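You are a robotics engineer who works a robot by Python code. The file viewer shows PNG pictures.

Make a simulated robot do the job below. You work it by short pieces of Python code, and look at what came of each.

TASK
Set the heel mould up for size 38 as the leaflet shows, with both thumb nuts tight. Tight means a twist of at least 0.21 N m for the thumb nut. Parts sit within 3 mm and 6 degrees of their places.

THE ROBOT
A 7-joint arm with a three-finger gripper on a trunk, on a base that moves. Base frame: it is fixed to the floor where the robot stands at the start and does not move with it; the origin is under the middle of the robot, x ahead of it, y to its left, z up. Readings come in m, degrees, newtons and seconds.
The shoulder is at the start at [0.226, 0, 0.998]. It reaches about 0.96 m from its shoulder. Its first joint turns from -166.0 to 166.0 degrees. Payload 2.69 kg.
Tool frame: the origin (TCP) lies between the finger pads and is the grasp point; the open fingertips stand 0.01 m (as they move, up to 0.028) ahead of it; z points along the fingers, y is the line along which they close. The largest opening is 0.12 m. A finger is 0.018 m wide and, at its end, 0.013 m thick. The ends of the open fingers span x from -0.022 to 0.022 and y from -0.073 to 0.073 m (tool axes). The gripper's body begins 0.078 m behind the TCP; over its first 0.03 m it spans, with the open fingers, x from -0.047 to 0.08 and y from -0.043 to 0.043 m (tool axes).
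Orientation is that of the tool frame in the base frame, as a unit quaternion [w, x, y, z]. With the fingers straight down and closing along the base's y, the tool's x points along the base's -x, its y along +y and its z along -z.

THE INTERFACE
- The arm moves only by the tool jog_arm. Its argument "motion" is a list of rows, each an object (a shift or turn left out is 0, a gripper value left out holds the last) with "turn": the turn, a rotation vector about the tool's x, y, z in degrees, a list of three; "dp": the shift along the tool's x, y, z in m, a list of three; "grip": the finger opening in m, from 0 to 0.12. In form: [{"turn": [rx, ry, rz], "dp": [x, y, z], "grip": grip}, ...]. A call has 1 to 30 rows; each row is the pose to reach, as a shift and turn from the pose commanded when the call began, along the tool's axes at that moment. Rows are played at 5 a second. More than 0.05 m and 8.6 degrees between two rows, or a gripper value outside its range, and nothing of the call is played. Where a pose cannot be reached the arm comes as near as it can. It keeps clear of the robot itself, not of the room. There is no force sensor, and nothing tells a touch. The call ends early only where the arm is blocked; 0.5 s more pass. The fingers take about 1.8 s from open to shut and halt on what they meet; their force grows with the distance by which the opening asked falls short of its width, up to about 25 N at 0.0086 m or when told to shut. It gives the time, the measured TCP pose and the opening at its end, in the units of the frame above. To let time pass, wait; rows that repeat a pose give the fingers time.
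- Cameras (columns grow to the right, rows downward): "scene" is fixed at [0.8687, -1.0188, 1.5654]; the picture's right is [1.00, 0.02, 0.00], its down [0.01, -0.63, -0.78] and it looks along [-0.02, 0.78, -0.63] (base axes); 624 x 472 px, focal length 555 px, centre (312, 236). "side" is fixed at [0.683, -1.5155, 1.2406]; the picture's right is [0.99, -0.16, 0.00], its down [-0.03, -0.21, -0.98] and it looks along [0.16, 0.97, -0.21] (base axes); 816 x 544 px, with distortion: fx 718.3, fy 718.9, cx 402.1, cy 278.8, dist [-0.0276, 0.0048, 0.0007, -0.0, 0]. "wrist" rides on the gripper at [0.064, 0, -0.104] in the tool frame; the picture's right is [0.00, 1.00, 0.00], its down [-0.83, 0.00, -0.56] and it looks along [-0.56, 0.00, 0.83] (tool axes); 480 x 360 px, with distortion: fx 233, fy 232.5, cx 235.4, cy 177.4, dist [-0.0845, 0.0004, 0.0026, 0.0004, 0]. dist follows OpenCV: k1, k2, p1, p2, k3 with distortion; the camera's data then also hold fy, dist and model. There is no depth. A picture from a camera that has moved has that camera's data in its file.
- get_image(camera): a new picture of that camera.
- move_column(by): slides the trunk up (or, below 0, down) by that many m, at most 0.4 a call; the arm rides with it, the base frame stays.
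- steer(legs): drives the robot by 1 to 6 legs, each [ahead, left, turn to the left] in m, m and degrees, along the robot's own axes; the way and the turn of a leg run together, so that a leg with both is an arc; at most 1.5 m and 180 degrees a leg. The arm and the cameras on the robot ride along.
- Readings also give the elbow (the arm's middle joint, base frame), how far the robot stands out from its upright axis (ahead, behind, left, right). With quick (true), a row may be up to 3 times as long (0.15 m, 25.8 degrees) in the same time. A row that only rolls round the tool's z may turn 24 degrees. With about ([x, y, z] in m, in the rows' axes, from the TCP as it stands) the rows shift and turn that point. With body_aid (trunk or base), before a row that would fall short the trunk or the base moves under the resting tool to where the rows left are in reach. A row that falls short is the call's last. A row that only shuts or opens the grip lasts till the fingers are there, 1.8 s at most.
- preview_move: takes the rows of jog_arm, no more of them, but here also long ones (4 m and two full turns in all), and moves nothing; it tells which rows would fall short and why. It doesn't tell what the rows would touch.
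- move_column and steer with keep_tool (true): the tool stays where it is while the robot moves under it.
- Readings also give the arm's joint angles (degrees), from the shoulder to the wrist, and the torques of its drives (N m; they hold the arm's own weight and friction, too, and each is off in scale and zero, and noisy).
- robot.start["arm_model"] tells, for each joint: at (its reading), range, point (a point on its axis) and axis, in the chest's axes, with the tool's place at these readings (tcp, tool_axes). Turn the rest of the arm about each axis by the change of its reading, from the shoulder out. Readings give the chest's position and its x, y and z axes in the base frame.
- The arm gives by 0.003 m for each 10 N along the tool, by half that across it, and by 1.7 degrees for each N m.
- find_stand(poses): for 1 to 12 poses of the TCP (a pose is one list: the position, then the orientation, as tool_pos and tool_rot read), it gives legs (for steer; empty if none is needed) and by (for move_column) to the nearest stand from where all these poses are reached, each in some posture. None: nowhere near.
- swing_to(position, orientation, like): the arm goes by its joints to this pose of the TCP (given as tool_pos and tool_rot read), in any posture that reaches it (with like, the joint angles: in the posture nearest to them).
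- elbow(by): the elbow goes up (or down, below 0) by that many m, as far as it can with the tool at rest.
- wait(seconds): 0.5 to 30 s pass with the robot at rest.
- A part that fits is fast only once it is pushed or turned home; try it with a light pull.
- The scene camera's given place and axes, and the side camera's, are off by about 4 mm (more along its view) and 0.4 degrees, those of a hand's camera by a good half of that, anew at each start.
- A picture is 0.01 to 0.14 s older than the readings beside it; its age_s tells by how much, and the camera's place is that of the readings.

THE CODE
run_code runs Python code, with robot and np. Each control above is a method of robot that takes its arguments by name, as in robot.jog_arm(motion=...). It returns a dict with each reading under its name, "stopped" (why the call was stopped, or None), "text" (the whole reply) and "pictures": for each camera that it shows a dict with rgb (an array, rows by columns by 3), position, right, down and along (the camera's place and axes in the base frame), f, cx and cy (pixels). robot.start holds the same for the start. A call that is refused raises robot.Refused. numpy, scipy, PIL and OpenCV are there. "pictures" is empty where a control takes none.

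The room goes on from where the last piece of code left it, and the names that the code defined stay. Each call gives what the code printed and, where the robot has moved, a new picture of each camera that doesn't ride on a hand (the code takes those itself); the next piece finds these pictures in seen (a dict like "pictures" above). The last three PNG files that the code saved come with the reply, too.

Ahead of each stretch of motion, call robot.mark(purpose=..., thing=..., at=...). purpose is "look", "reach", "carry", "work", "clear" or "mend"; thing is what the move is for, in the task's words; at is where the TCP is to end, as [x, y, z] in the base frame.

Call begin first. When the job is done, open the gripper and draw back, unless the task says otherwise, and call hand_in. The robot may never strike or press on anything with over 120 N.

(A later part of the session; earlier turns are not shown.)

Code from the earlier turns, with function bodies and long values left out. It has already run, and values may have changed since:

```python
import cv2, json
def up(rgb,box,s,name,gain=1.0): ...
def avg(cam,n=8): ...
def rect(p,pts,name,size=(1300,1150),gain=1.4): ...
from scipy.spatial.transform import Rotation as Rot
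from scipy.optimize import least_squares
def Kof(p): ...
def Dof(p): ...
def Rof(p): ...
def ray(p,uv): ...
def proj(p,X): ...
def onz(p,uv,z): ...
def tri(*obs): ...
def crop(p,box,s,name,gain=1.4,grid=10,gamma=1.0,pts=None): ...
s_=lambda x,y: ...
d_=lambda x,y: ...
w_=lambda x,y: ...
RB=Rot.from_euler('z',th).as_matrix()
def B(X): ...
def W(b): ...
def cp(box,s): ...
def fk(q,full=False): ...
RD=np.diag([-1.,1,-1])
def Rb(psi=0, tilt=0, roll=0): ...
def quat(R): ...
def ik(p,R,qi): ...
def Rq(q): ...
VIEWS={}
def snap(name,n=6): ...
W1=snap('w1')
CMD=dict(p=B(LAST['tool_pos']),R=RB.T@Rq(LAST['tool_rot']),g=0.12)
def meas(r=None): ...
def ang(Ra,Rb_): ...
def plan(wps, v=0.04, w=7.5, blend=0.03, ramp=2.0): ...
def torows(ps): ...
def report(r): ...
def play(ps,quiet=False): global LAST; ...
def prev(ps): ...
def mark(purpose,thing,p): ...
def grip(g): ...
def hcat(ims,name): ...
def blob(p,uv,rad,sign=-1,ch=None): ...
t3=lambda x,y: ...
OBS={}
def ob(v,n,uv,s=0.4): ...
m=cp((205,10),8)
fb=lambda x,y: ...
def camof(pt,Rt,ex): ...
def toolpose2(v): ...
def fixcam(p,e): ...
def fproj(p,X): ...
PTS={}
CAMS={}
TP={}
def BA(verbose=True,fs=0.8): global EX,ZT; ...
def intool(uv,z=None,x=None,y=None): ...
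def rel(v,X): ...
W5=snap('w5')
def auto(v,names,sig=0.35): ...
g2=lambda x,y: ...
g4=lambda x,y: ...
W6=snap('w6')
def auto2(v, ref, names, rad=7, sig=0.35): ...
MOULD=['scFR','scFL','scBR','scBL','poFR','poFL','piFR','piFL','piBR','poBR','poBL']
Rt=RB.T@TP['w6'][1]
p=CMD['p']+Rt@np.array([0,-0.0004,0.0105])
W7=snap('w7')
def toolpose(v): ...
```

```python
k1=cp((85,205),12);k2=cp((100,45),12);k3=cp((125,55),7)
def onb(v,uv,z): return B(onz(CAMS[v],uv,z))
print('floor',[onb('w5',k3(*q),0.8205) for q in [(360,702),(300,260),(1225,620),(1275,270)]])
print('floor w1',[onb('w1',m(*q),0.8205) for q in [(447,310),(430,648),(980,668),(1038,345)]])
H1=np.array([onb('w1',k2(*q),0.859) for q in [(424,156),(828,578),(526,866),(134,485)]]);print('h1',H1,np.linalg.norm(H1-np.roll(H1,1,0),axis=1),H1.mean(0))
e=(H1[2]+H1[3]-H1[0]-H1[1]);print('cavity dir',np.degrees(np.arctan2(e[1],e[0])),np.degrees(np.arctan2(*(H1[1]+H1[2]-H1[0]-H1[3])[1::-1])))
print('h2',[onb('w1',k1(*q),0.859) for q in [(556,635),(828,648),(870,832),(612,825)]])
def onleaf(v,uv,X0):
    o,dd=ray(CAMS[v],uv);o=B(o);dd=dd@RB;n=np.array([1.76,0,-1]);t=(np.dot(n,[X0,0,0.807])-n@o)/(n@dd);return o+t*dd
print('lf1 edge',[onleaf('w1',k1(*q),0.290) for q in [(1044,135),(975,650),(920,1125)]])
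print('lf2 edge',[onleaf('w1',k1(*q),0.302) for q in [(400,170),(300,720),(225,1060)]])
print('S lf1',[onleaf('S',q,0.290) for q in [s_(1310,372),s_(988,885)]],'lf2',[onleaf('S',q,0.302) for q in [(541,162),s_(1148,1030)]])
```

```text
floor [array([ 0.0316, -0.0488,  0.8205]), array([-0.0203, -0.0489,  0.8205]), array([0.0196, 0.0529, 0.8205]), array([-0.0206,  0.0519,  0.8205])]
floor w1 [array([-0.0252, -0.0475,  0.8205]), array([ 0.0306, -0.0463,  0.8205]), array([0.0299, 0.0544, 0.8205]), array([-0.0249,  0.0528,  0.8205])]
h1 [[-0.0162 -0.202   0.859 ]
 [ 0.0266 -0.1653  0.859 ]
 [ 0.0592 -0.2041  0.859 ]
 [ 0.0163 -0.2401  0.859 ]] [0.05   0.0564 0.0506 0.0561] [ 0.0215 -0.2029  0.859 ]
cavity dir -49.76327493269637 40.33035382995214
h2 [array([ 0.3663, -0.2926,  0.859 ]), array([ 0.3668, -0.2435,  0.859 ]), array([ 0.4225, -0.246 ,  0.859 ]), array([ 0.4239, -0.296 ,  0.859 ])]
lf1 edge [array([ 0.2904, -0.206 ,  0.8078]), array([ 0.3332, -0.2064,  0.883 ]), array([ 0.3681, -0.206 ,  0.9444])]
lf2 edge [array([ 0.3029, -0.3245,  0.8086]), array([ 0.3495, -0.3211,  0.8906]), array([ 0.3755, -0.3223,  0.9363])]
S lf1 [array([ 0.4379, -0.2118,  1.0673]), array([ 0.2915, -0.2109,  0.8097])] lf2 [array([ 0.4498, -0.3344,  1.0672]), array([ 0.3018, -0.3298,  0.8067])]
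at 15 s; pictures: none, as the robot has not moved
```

```python
p=CMD['p']+[0,0,-0.0012]
mark('work','core pin',p)
play([(p,CMD['R'],CMD['g'])])
mark('clear','core pin',[p[0],p[1],0.94])
play([(p,CMD['R'],0.024)],quiet=True)
tg=np.array([0.385,-0.268,0.94])
ps=plan([([p[0],p[1],0.885],None,0.024,0.025),([0.012,-0.005,0.965],None,0.03),([0.30,-0.268,0.985],Rb(-2),0.044,0.045),(tg,None,None,0.025)],blend=0.04);prev(ps)
mark('reach','mould half',[0.395,-0.2695,0.86])
play(ps)
W8=snap('w8');crop(W8,(0,0,480,360),3,'a.png',1.3,grid=20)
S1=avg('scene',4);D1=avg('side',4)
hcat([crop(S1,(200,190,280,280),8,None,2.4),crop(S1,(420,130,520,290),6,None,1.5)],'c.png')
```

```text
t 15.6 stop None pos [0.0038 0.0009 0.8484] err mm [ 1.3  0.4 -0.4] rot err [ 0.22 -0.06  0.29] w 0.0125 
  q [-101.9, 95.2, 74.5, 140.1, 75.0, 95.9, 141.1] tau [0.13, 11.05, -5.19, -1.63, 0.15, -0.04, 0.14] chest z 0.9968
18 rows: every row is in reach
t 20.5 stop None pos [ 0.3833 -0.2677  0.9387] err mm [-1.7  0.3 -1.3] rot err [ 0.19 -0.17 -0.07] w 0.0439 
  q [-18.4, 107.9, 90.9, 56.2, 74.8, 99.2, 144.2] tau [-0.27, 23.05, -7.1, -1.77, 0.21, 0.01, 0.07] chest z 0.997
at 20 s; pictures: scene, side, a.png, c.png
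```

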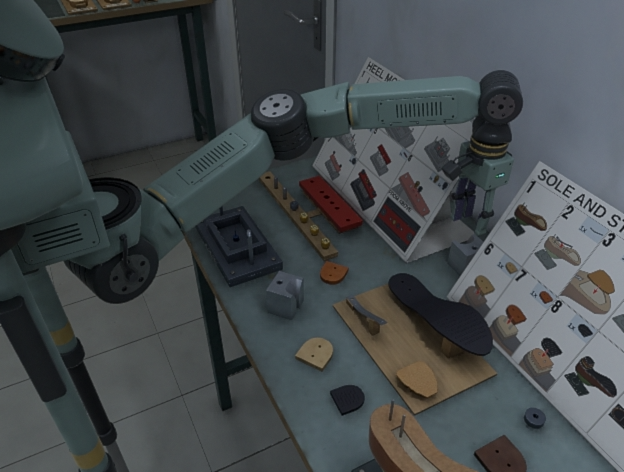

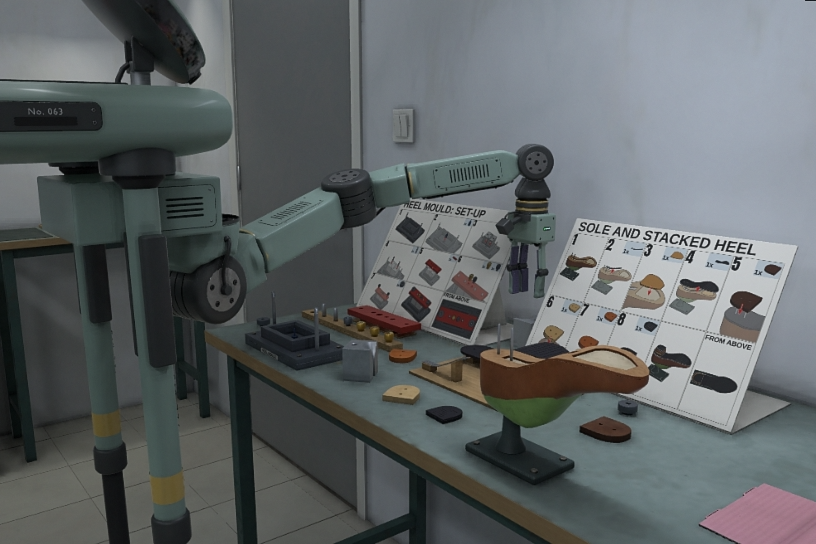

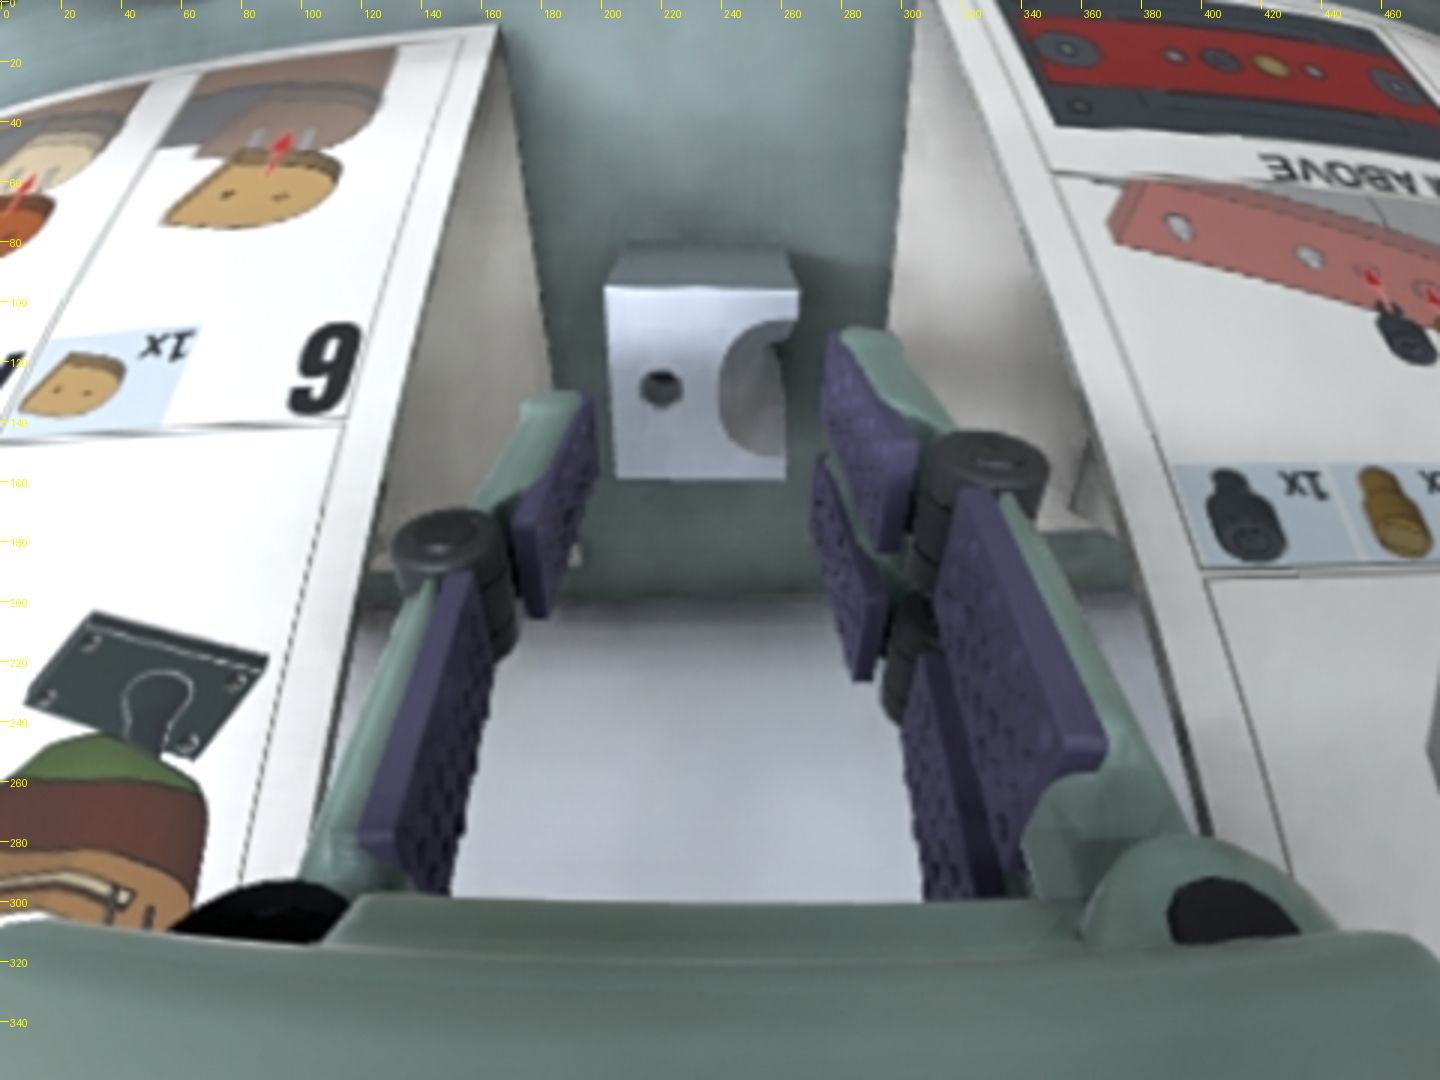

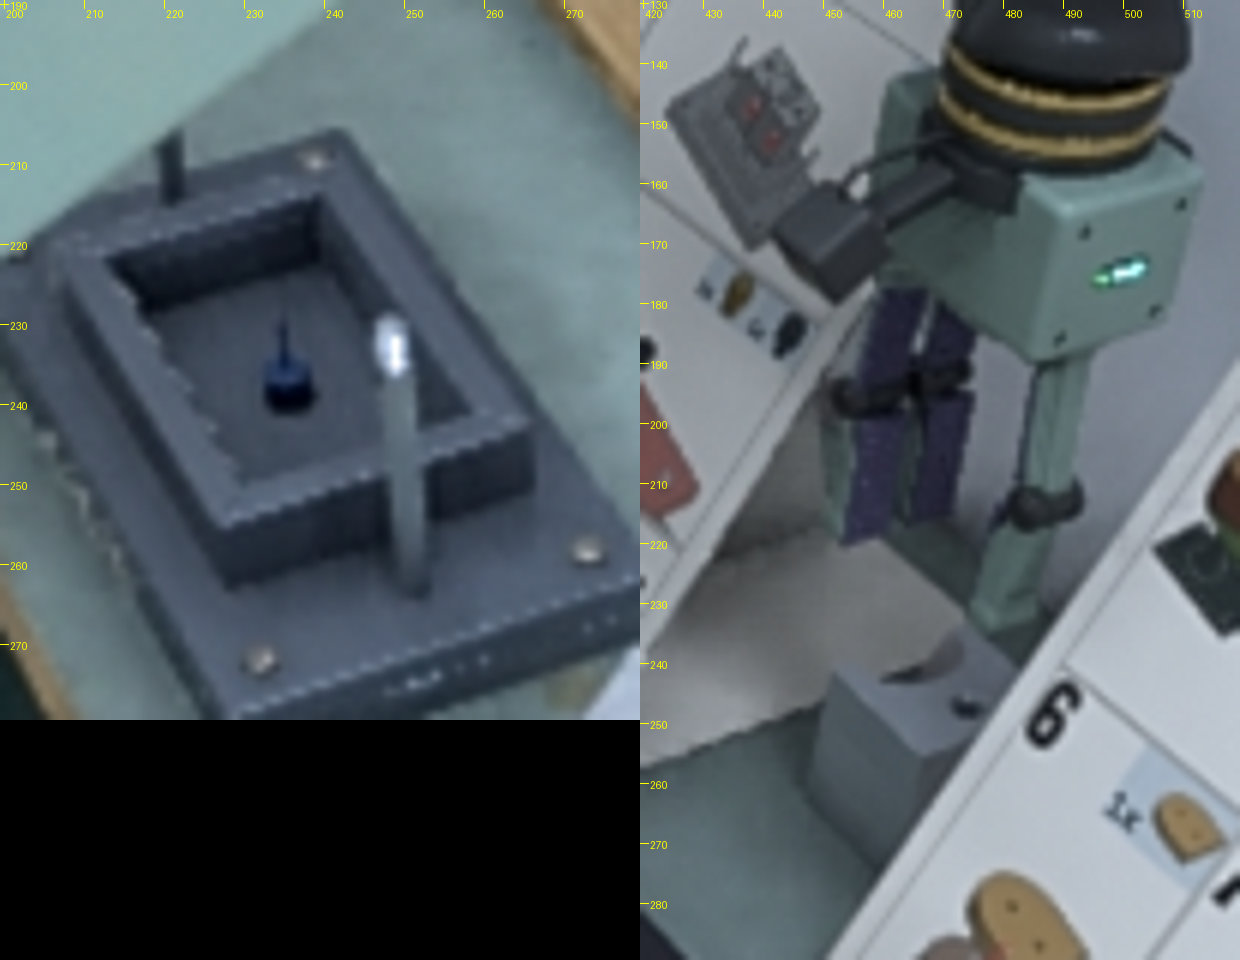

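```python
def setview(v):
    TP[v]=toolpose(v);CAMS[v]=camof(*TP[v],EX)
setview('w8')
def quadfit(v,corners,half=3,skip=()):
    # refine a quadrilateral by its edges; returns corner pixels
    g=VIEWS[v]['rgb'].mean(2).astype(np.float32);cam=CAMS[v];C=np.array(corners,float);lines=[]
    und=lambda P:cv2.undistortPointsIter(np.array(P,float).reshape(-1,1,2),Kof(cam),Dof(cam),None,None,(3,50,1e-9))[:,0]
    for i in range(4):
        A,Bq=C[i],C[(i+1)%4];t=(Bq-A)/np.linalg.norm(Bq-A);n=np.array([-t[1],t[0]]);pts=[]
        fr=np.linspace(.08,.92,25) if i not in skip else np.r_[np.linspace(.03,.09,4),np.linspace(.91,.97,4)]
        for f in fr:
            s=np.arange(-half,half+.01,.1);Q=A+(Bq-A)*f+s[:,None]*n
            pr=cv2.remap(g,Q[:,0].astype(np.float32)[None],Q[:,1].astype(np.float32)[None],cv2.INTER_CUBIC)[0];gr=np.abs(np.gradient(cv2.GaussianBlur(pr[None],(0,0),3)[0]));w_=np.maximum(gr-0.5*gr.max(),0)
            pts.append(A+(Bq-A)*f+n*(w_@s)/w_.sum())
        U=und(pts);vx,vy,x0,y0=cv2.fitLine(U.astype(np.float32)*233,cv2.DIST_HUBER,0.3,.001,.001)[:,0];lines.append(np.cross([x0/233,y0/233,1],[x0/233+vx,y0/233+vy,1]))
    out=[]
    for i in range(4):
        x=np.cross(lines[i-1],lines[i]);x/=x[2];out.append(cv2.projectPoints(x[None].astype(float),np.zeros(3),np.zeros(3),Kof(cam),Dof(cam))[0][0,0])
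    return np.array(out)
def rectpose(v,uvs,model,x0):
    # rigid pose (centre, yaw; level) of a flat point model in bench axes
    f=lambda x:(fproj(CAMS[v],W(np.array(model)@Rot.from_euler('z',x[3]).as_matrix().T+x[:3]))-uvs).ravel()
    s=least_squares(f,x0,x_scale=.001);return s.x[:3],np.degrees(s.x[3]),np.round(s.fun,1)
cs=quadfit('w8',[t3(604,287),t3(800,289),t3(785,480),t3(616,477)],skip=(1,));print(cs)
Hq=np.array([onb('w8',q,0.859) for q in cs]);print(Hq,np.linalg.norm(Hq-np.roll(Hq,1,0),axis=1),Hq.mean(0))
HM=[[-.028,-.025,0],[-.028,.025,0],[.028,.025,0],[.028,-.025,0]]
print(rectpose('w8',cs,HM,[.395,-.27,.859,0]))
print('tool',B(TP['w8'][0]),np.degrees(Rot.from_matrix(RB.T@TP['w8'][1]@RD.T).as_rotvec()))
print('lf1 edge',[onleaf('w8',t3(*q),0.290) for q in [(940,5),(1055,310),(1205,830)]])
print('lf2 edge',[onleaf('w8',t3(*q),0.302) for q in [(500,27),(400,430),(312,830)]])
crop(W8,(190,70,290,170),8,'a.png',1.2,grid=5,pts=cs)
crop(W8,(320,0,480,200),6,'b.png',1.1,grid=0).rotate(180).save('b.png')
```

```text
[[201.205   95.216 ]
 [265.8561  96.418 ]
 [261.1726 159.2598]
 [204.7377 158.9711]]
[[ 0.3668 -0.2925  0.859 ]
 [ 0.3691 -0.2434  0.859 ]
 [ 0.4242 -0.2453  0.859 ]
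 [ 0.4225 -0.2952  0.859 ]] [0.0558 0.0491 0.0551 0.0499] [ 0.3957 -0.2691  0.859 ]
(array([ 0.3964, -0.2692,  0.8571]), np.float64(-2.359067994479101), array([-0.2,  0.2,  0.2, -0.2, -0.3,  0.1,  0.2, -0.2]))
tool [ 0.3838 -0.2672  0.9387] [ 0.1773 -0.0933 -2.0651]
lf1 edge [array([ 0.3044, -0.2075,  0.8324]), array([ 0.3559, -0.2078,  0.9229]), array([ 0.3961, -0.2086,  0.9937])]
lf2 edge [array([ 0.3051, -0.3216,  0.8125]), array([ 0.3719, -0.3201,  0.93  ]), array([ 0.4038, -0.321 ,  0.9861])]
at 20 s; pictures: a.png, b.png
```

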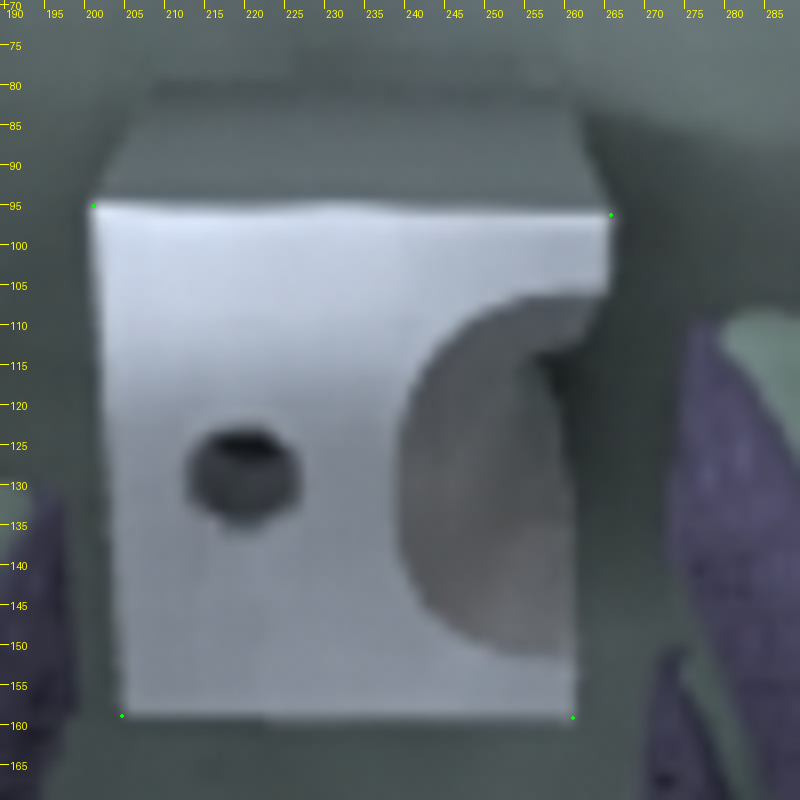

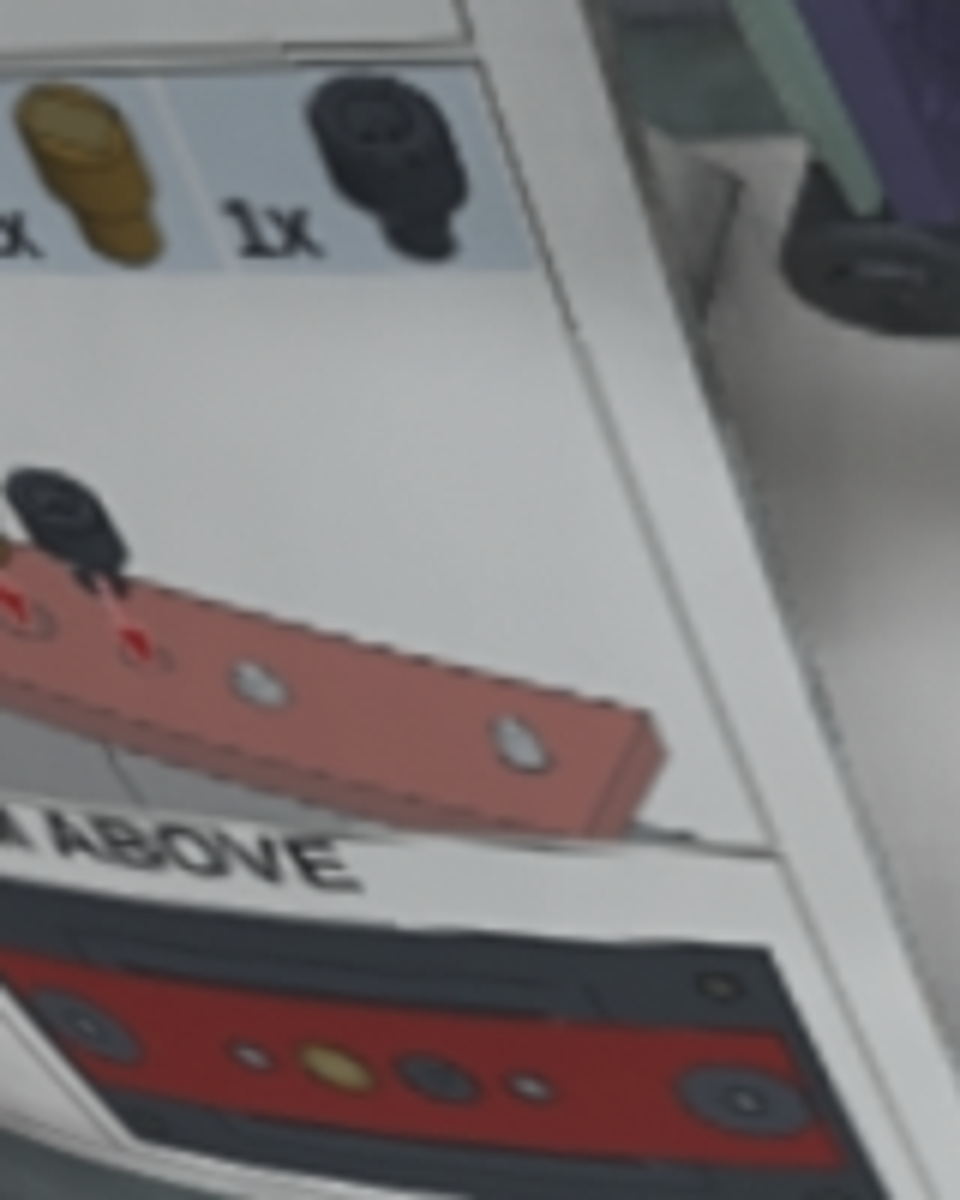

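```python
off=B(TP['w8'][0])-CMD['p'];print(off)
g=np.array([0.396,-0.2688,0.859])-off
mark('reach','mould half',g+off)
Rg=Rb(-2.3)
ps=plan([([g[0],g[1]+0.0006,0.918],Rg,0.047,0.02),([g[0],g[1]+0.0006,0.900],None,0.060,0.01),(g,None,None,0.016)],blend=0.008)
r=play(ps)
W9=snap('w9');crop(W9,(120,60,360,260),5,'a.png',1.3,grid=10)
```

```text
[-0.0012  0.0008 -0.0013]
t 22.5 stop None pos [ 0.3968 -0.2693  0.859 ] err mm [-0.3  0.3 -1.3] rot err [ 0.22 -0.06 -0.13] w 0.0597 
  q [-18.3, 101.7, 93.9, 57.5, 78.2, 93.2, 144.3] tau [0.47, 23.16, -7.37, -1.22, 0.14, -0.01, 0.07] chest z 0.997
at 23 s; pictures: scene, side, a.png
```

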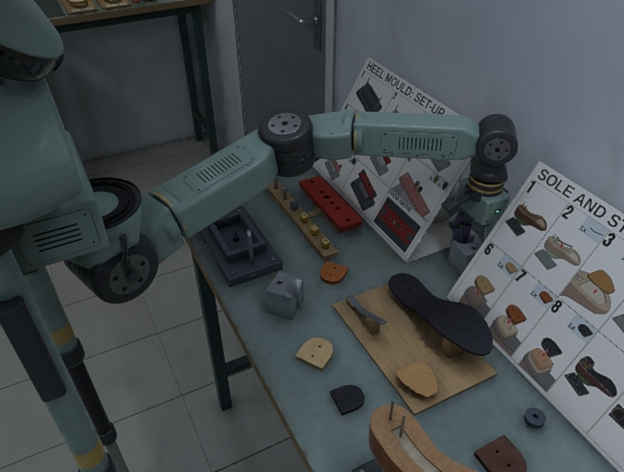

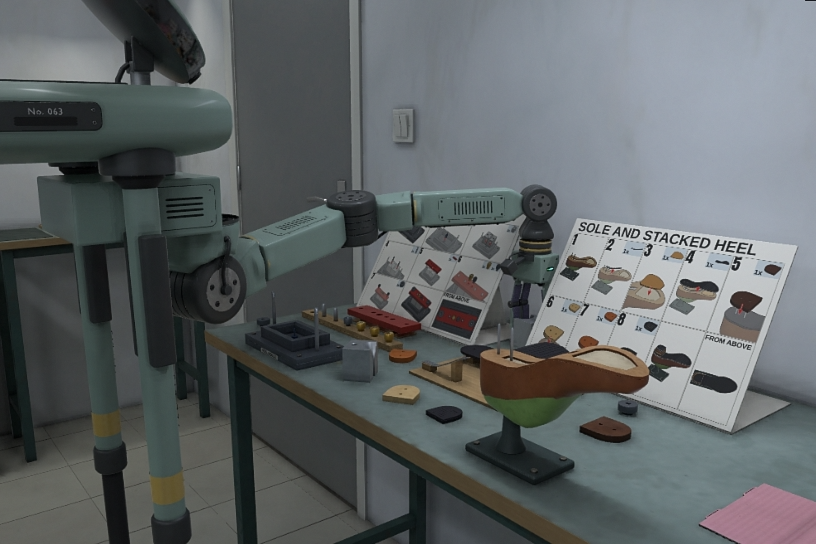

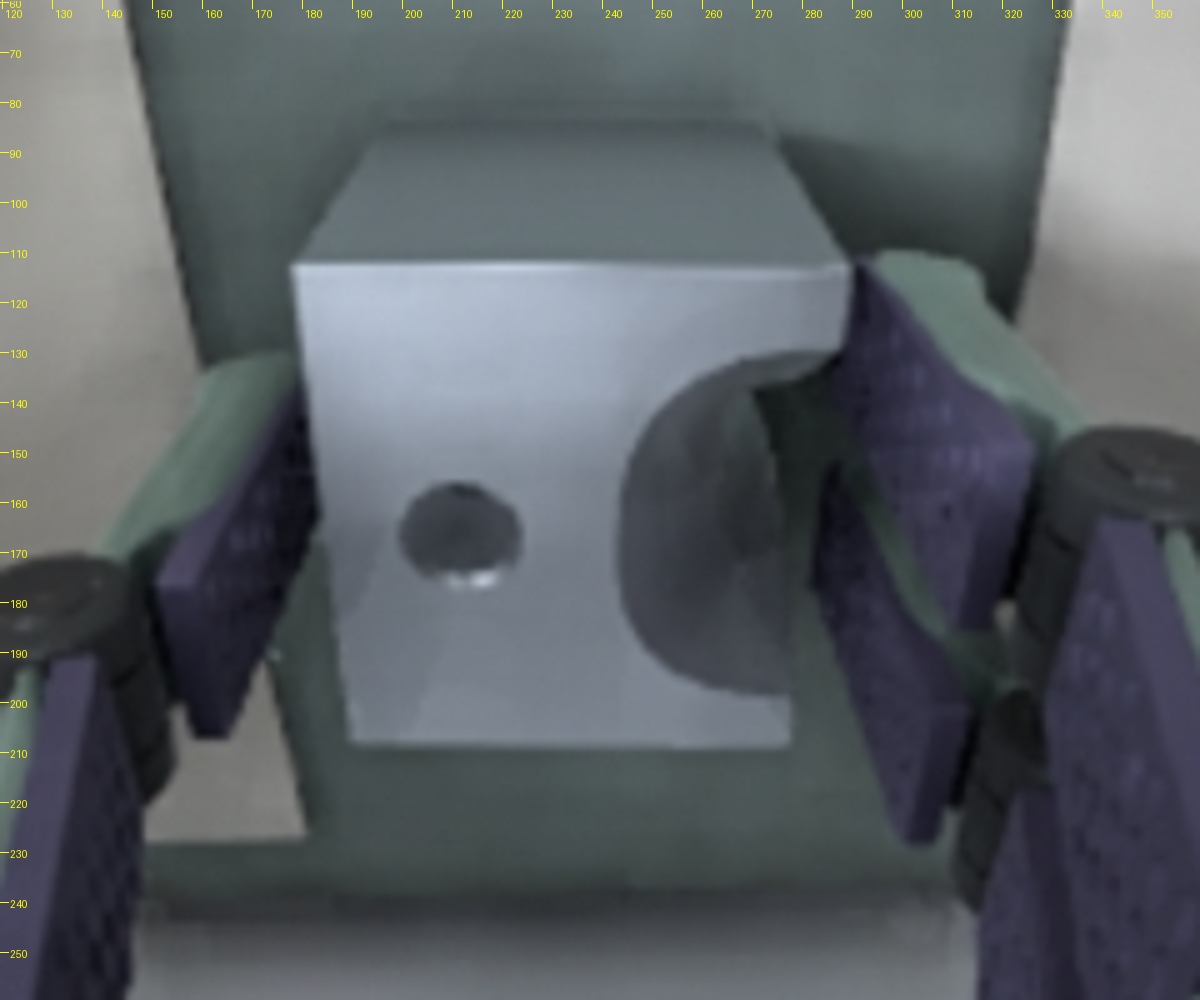

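```python
grip(0.0)
W10=snap('w10');setview('w10')
k=cp((120,60),5)
cs=quadfit('w10',[k(290,262),k(853,266),k(790,749),k(350,744)],skip=(1,),half=4);print(cs)
def heldpose(uvs,model,x0):
    cam=camof(np.zeros(3),np.eye(3),EX)
    f=lambda x:np.r_[(fproj(cam,np.array(model)@Rot.from_rotvec(x[3:]).as_matrix().T+x[:3])-uvs).ravel()/0.3,x[3:]/0.03]
    s=least_squares(f,np.r_[x0,0,0,0],x_scale=.001);return s.x[:3],np.degrees(s.x[3:]),np.round(s.fun[:-3]*.3,1)
HT=[[.028,-.025,0],[.028,.025,0],[-.028,.025,0],[-.028,-.025,0]]
print(heldpose(cs,HT,[0,0,0]))
crop(W10,(120,60,360,260),5,'a.png',1.3,grid=10,pts=cs)
```

```text
t 23.7 stop None pos [ 0.3968 -0.2696  0.8593] err mm [-0.4 -0.  -1. ] rot err [ 0.22 -0.06 -0.13] w 0.0497 
  q [-18.3, 101.7, 93.9, 57.5, 78.2, 93.2, 144.3] tau [-0.11, 23.37, -7.36, -1.03, 0.17, -0.14, 0.04] chest z 0.997
[[179.8358 112.3016]
 [291.2253 112.5272]
 [278.2289 208.8983]
 [190.7139 207.774 ]]
(array([ 0.0005, -0.0001,  0.0015]), array([-0.0673, -1.0713, -0.0412]), array([-0.2, -0.4, -0. ,  0.3, -0.1, -0.2,  0.4,  0.3]))
at 24 s; pictures: scene, side, a.png
```

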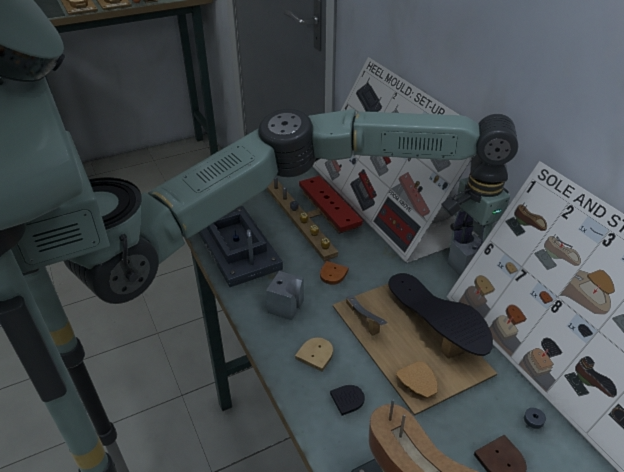

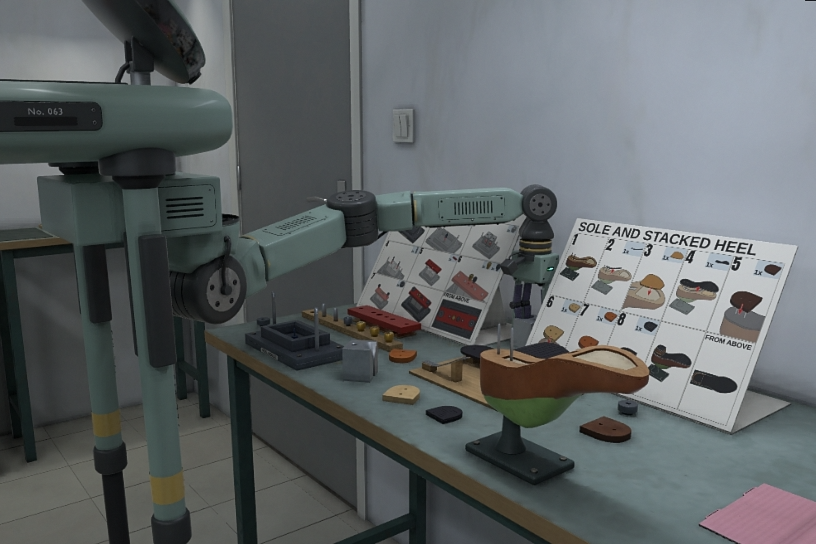

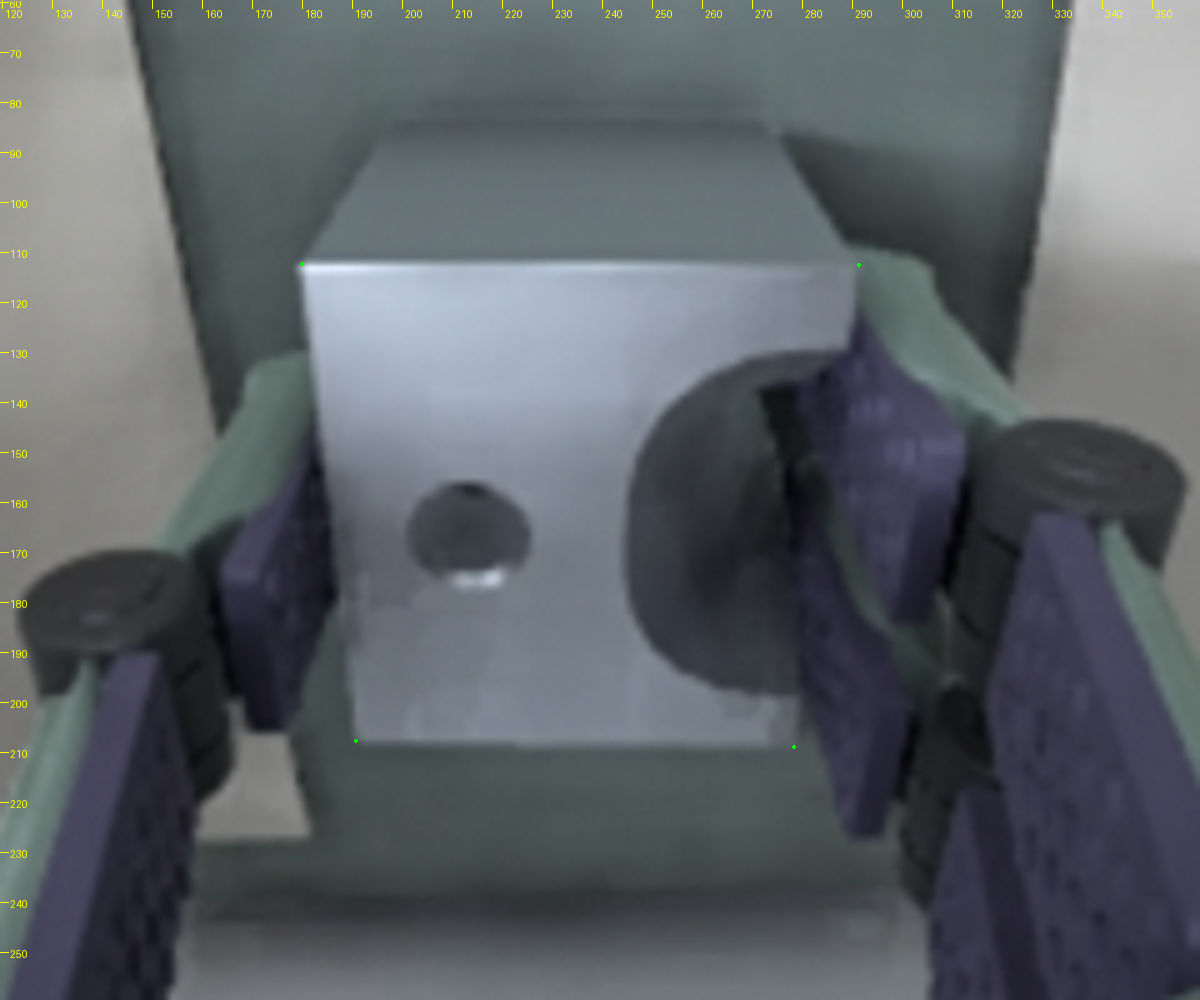

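```python
p0=CMD['p'].copy();tg=np.array([0.0027,-0.0238,0.922])
mark('carry','mould half',[0.002,-0.0233,0.881])
ps=plan([([p0[0]-0.002,p0[1]+0.001,0.89],None,None,0.02),([0.29,-0.267,0.985],None,None,0.035),([0.012,-0.028,0.99],Rb(0.1),None,0.04),(tg,None,None,0.025)],blend=0.035);prev(ps)
play(ps)
W11=snap('w11');setview('w11');crop(W11,(0,0,480,360),3,'a.png',1.3,grid=20)
cs=quadfit('w11',cs,skip=(1,),half=3);print(cs);print(heldpose(cs,HT,[0,0,0]))
auto2('w11','w5',['scFR','scFL','scBR','scBL','poFR','poFL','piFR','piFL','or1','or2','nut1'])
S1=avg('scene',4);D1=avg('side',4)
hcat([crop(S1,(200,180,280,280),8,None,2.2),crop(D1,(250,265,340,365),8,None,1.8)],'c.png')
```

```text
19 rows: every row is in reach
t 27.9 stop None pos [ 0.003  -0.0221  0.9219] err mm [ 0.3  1.7 -0.1] rot err [0.36 0.03 0.08] w 0.0497 
  q [-99.9, 103.9, 64.0, 137.2, 61.7, 96.7, 138.7] tau [0.74, 11.45, -7.4, -4.4, 0.15, 0.06, 0.07] chest z 0.9976
[[179.7733 112.8992]
 [291.3497 113.2366]
 [280.2675 208.991 ]
 [191.232  207.7218]]
(array([0.0005, 0.0001, 0.0011]), array([-1.1898, -0.5144, -0.6837]), array([-0.3, -0.2,  0.3, -0.1, -1. ,  0.1,  1. ,  0.3]))
  scFR [145.  53.] [0.25 0.5 ] 0.97 
  scFL [382.  59.] [1.75 0.25] 0.98 
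  scBR [162. 152.] [-3.75  1.25] 0.39 skipped
  scBL [354. 154.] [ 4.   -0.25] 0.29 skipped
  poFR [178.  58.] [1.   0.25] 0.95 
  poFL [357.  62.] [1.5  0.75] 0.92 
  piFR [194.  73.] [0.75 0.5 ] 0.99 
  piFL [340.  76.] [1.5 0.5] 0.99 
  or1 [110. 209.] [0.5 1. ] 0.99 
  or2 [126. 220.] [-3.75  4.  ] 0.15 skipped
  nut1 [453. 146.] [1.   0.25] 0.98
at 28 s; pictures: scene, side, a.png, c.png
```

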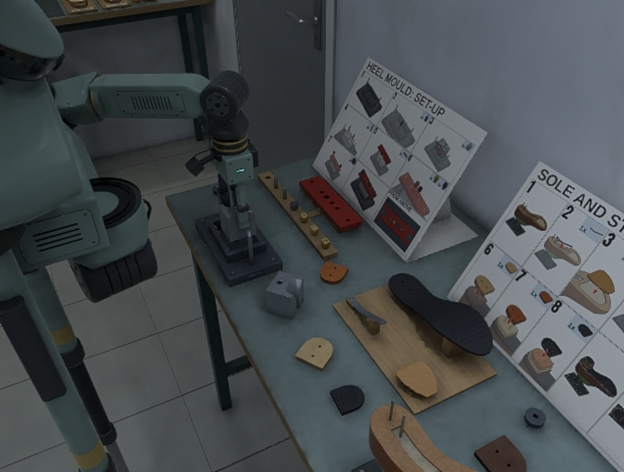

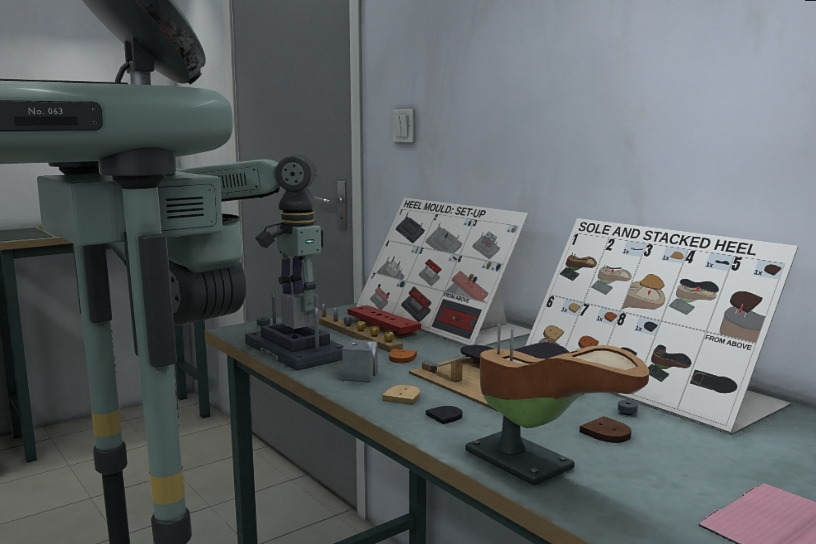

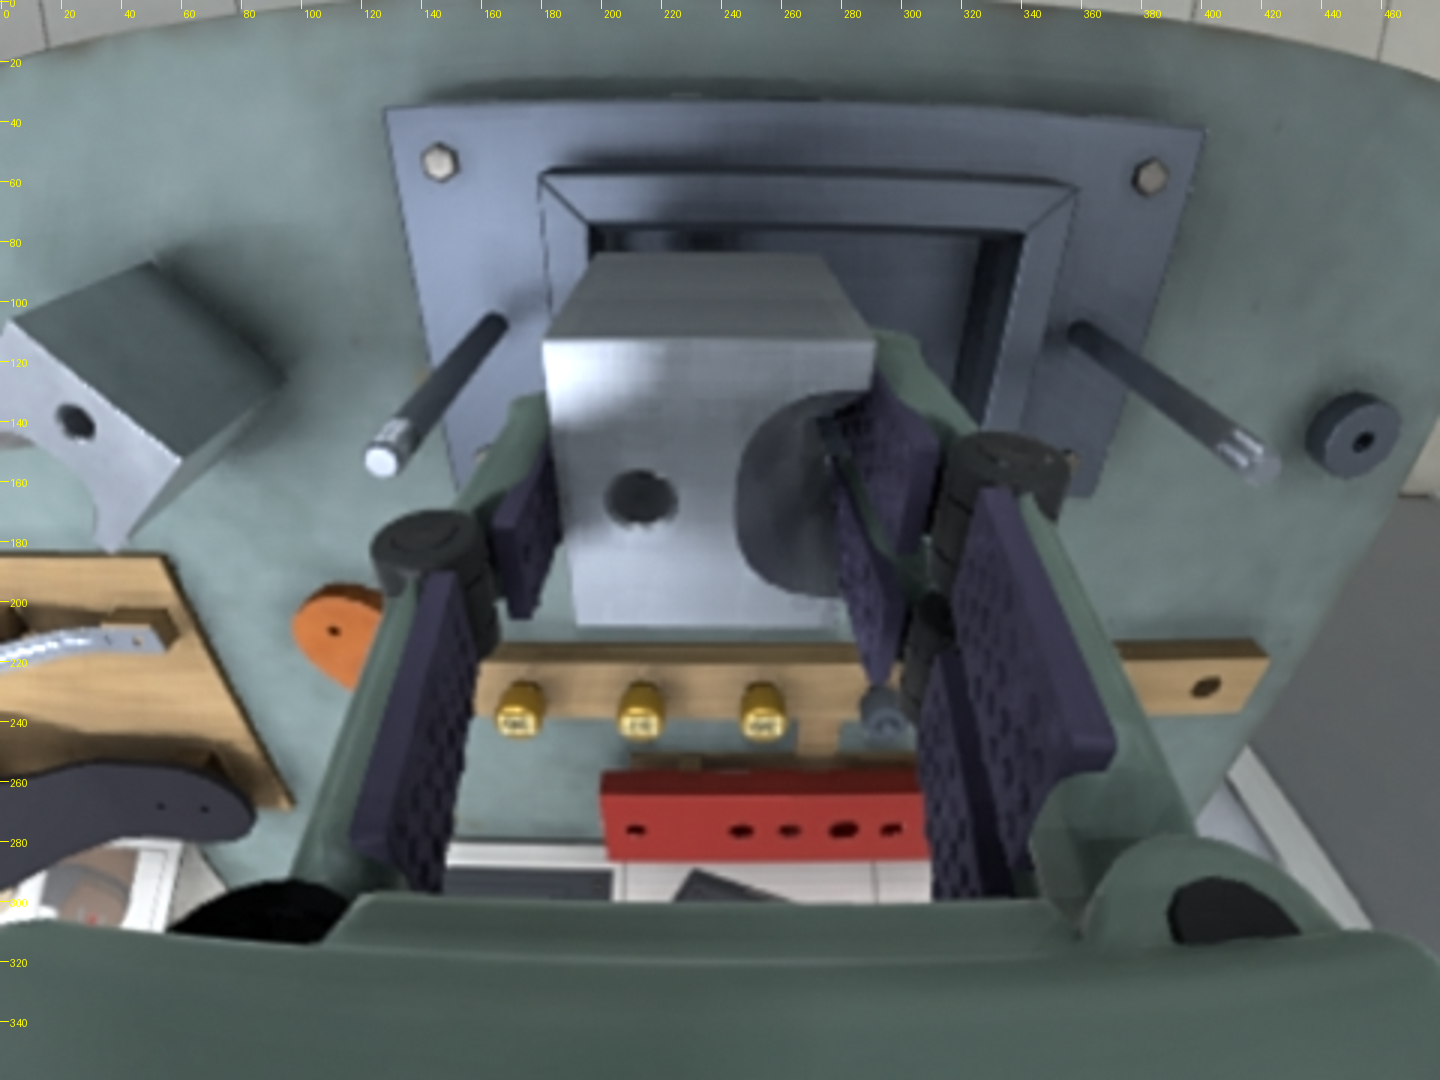

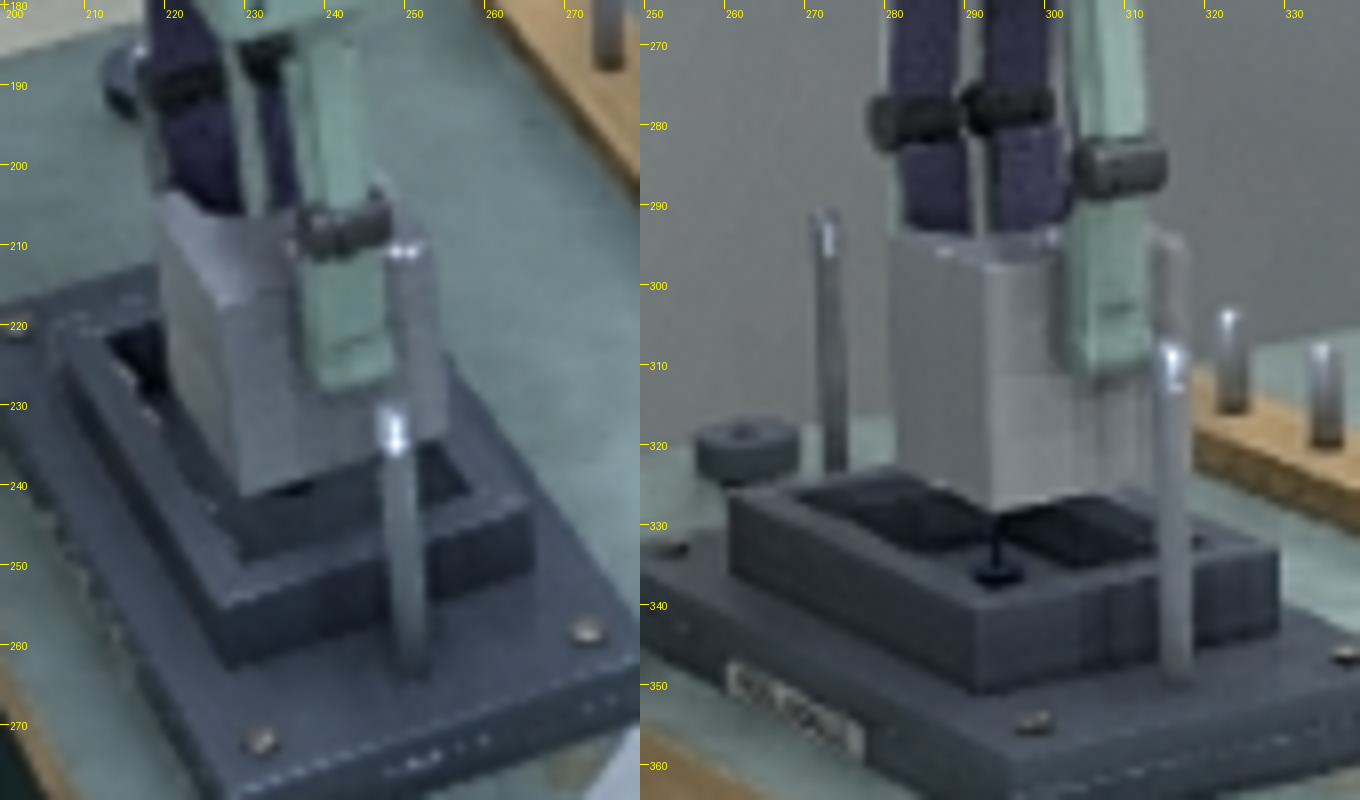

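```python
ob('w11','stR',blob(W11,t3(380,460),6.5,1),.35)
auto('w11',['pl5','pl4','pl3','pl2','h1hole'],.4)
def BA2(v=False):
    BA(v)
    S4=np.array([PTS[k] for k in('scFL','scFR','scBL','scBR')]);global MC,MY
    MC=S4.mean(0);e=S4[0]+S4[2]-S4[1]-S4[3];MY=np.degrees(np.arctan2(-e[0],e[1]));print('mould centre',MC,'yaw',round(MY,2))
BA2()
def tb(v): return B(TP[v][0]),RB.T@TP[v][1]
def rv(R): return np.round(np.degrees(Rot.from_matrix(R@RD.T).as_rotvec()),2)
pt,Rt=tb('w11');print(pt,rv(Rt),'off',pt-CMD['p'])
crop(W11,(170,60,300,130),10,'a.png',1.5,grid=5,pts=proj(camof(np.zeros(3),np.eye(3),EX),[[.0285,-.025,.0612],[.0285,.025,.0612],[.0285,-.025,.0012],[.0285,.025,.0012]]))
crop(W11,(160,222,270,252),12,'c.png',1.1,grid=0).rotate(180).save('c.png')
```

```text
pl5 [210.9 275.5] [0.7 0.6]
pl4 [245.8 275.7] [0.8 1. ]
pl3 [261.8 275.7] [0.8 0.8]
pl2 [279.8 275.4] [0.9 0.8]
h1hole [ 24.3 139.9] [0.7 0.4]
EX mm [-2.3986 -0.212   4.1153] deg [ 0.1248 -0.0485 -0.4966] sd [0.395  0.3317 0.966 ] [0.1078 0.1113 0.104 ] tips [0.0094 0.0281 0.0001] rms 0.46904557849342293
mould centre [0.0019 0.0021 0.8229] yaw 0.21
[ 0.0029 -0.0226  0.9212] [0.35 0.11 0.15] off [ 0.0002  0.0012 -0.0008]
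at 28 s; pictures: a.png, c.png
```

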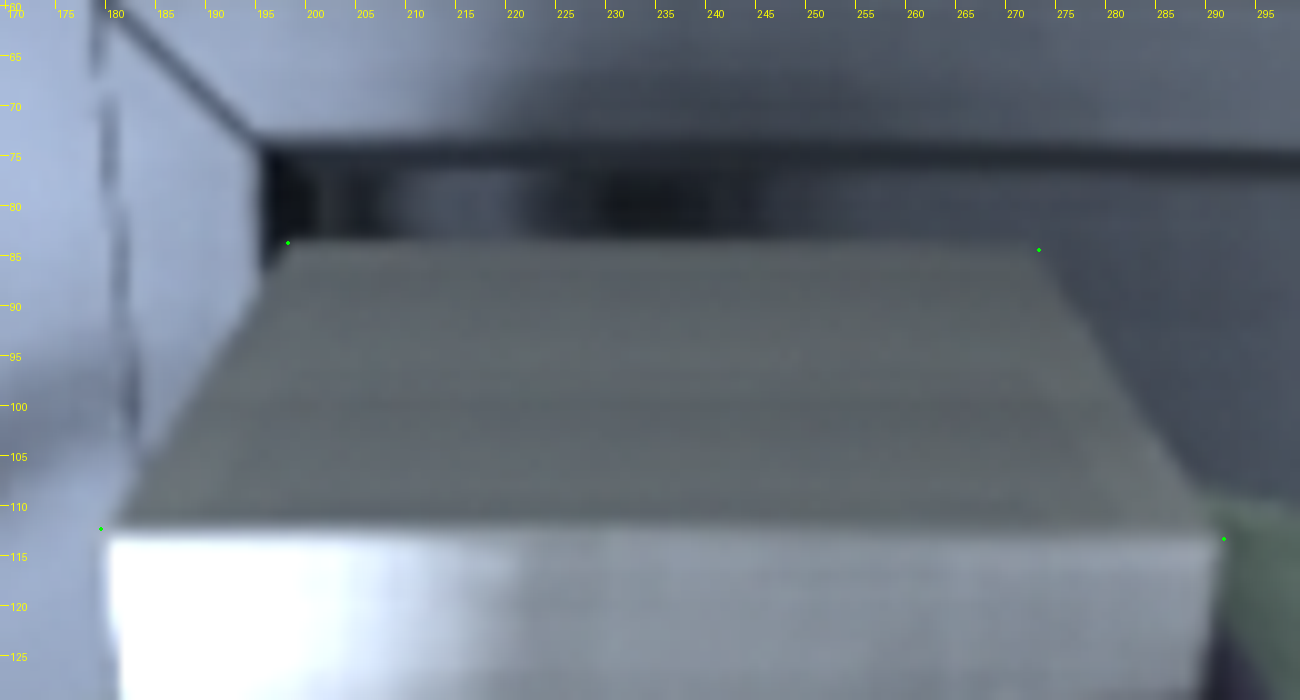

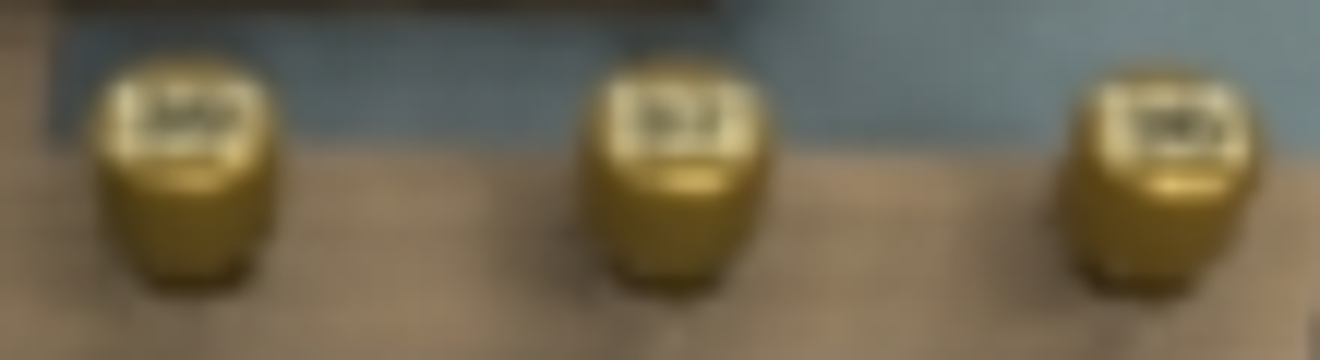

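```python
def Rx(a): return Rot.from_euler('x',a,degrees=True).as_matrix()
off=pt-CMD['p'];g=np.array([0.0024,-0.0233,0.8806])-off
Rg=Rx(-0.3)@Rb(0.15)
play(plan([([g[0],g[1],0.909],Rg,None,0.012),(g,None,None,0.007)],ramp=1.5))
W12=snap('w12');setview('w12');crop(W12,(0,0,480,360),3,'a.png',1.3,grid=20)
cs=quadfit('w12',cs,skip=(1,),half=3);print(cs);print(heldpose(cs,HT,[0,0,0]))
auto2('w12','w11',['scFR','scFL','poFR','poFL','piFL','or1','nut1','stR'])
BA2();pt,Rt=tb('w12');print(pt,rv(Rt),'off',pt-CMD['p'])
```

```text
t 29.4 stop None pos [ 0.0032 -0.0227  0.8809] err mm [ 0.9  1.8 -0.5] rot err [ 0.24 -0.22 -0.11] w 0.0497 
  q [-100.3, 101.2, 70.1, 140.4, 67.6, 93.4, 138.0] tau [0.7, 11.84, -6.22, -3.1, 0.03, 0.16, 0.03] chest z 0.9992
[[179.6008 112.8443]
 [291.3127 113.5222]
 [281.4954 208.8167]
 [191.4141 207.6369]]
(array([0.0006, 0.0002, 0.0008]), array([-1.7538, -0.1745, -1.0227]), array([-0.3,  0. ,  0.5, -0.5, -1.6,  0.4,  1.3,  0.3]))
  scFR [127.  61.] [ 0.25 -0.5 ] 0.98 
  scFL [417.  68.] [ 1.25 -0.5 ] 0.96 
  poFR [166.  67.] [ 0.25 -0.75] 0.98 
  poFL [390.  73.] [1.5 0. ] 0.94 
  piFL [369.  90.] [0.75 0.  ] 0.99 
  or1 [ 98. 233.] [0.25 0.  ] 1.0 
  stR [ 93. 198.] [-0.5  -0.25] 0.9 
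EX mm [-2.4203 -0.1749  4.1029] deg [ 0.1358 -0.0366 -0.4885] sd [0.3945 0.33   0.9654] [0.107  0.1108 0.1026] tips [0.0094 0.0281 0.0001] rms 0.47073468191593093
mould centre [0.0018 0.0022 0.823 ] yaw 0.21
[ 0.0025 -0.0233  0.8812] [-0.16 -0.16  0.14] off [ 0.0002  0.0011 -0.0001]
at 29 s; pictures: scene, side, a.png
```

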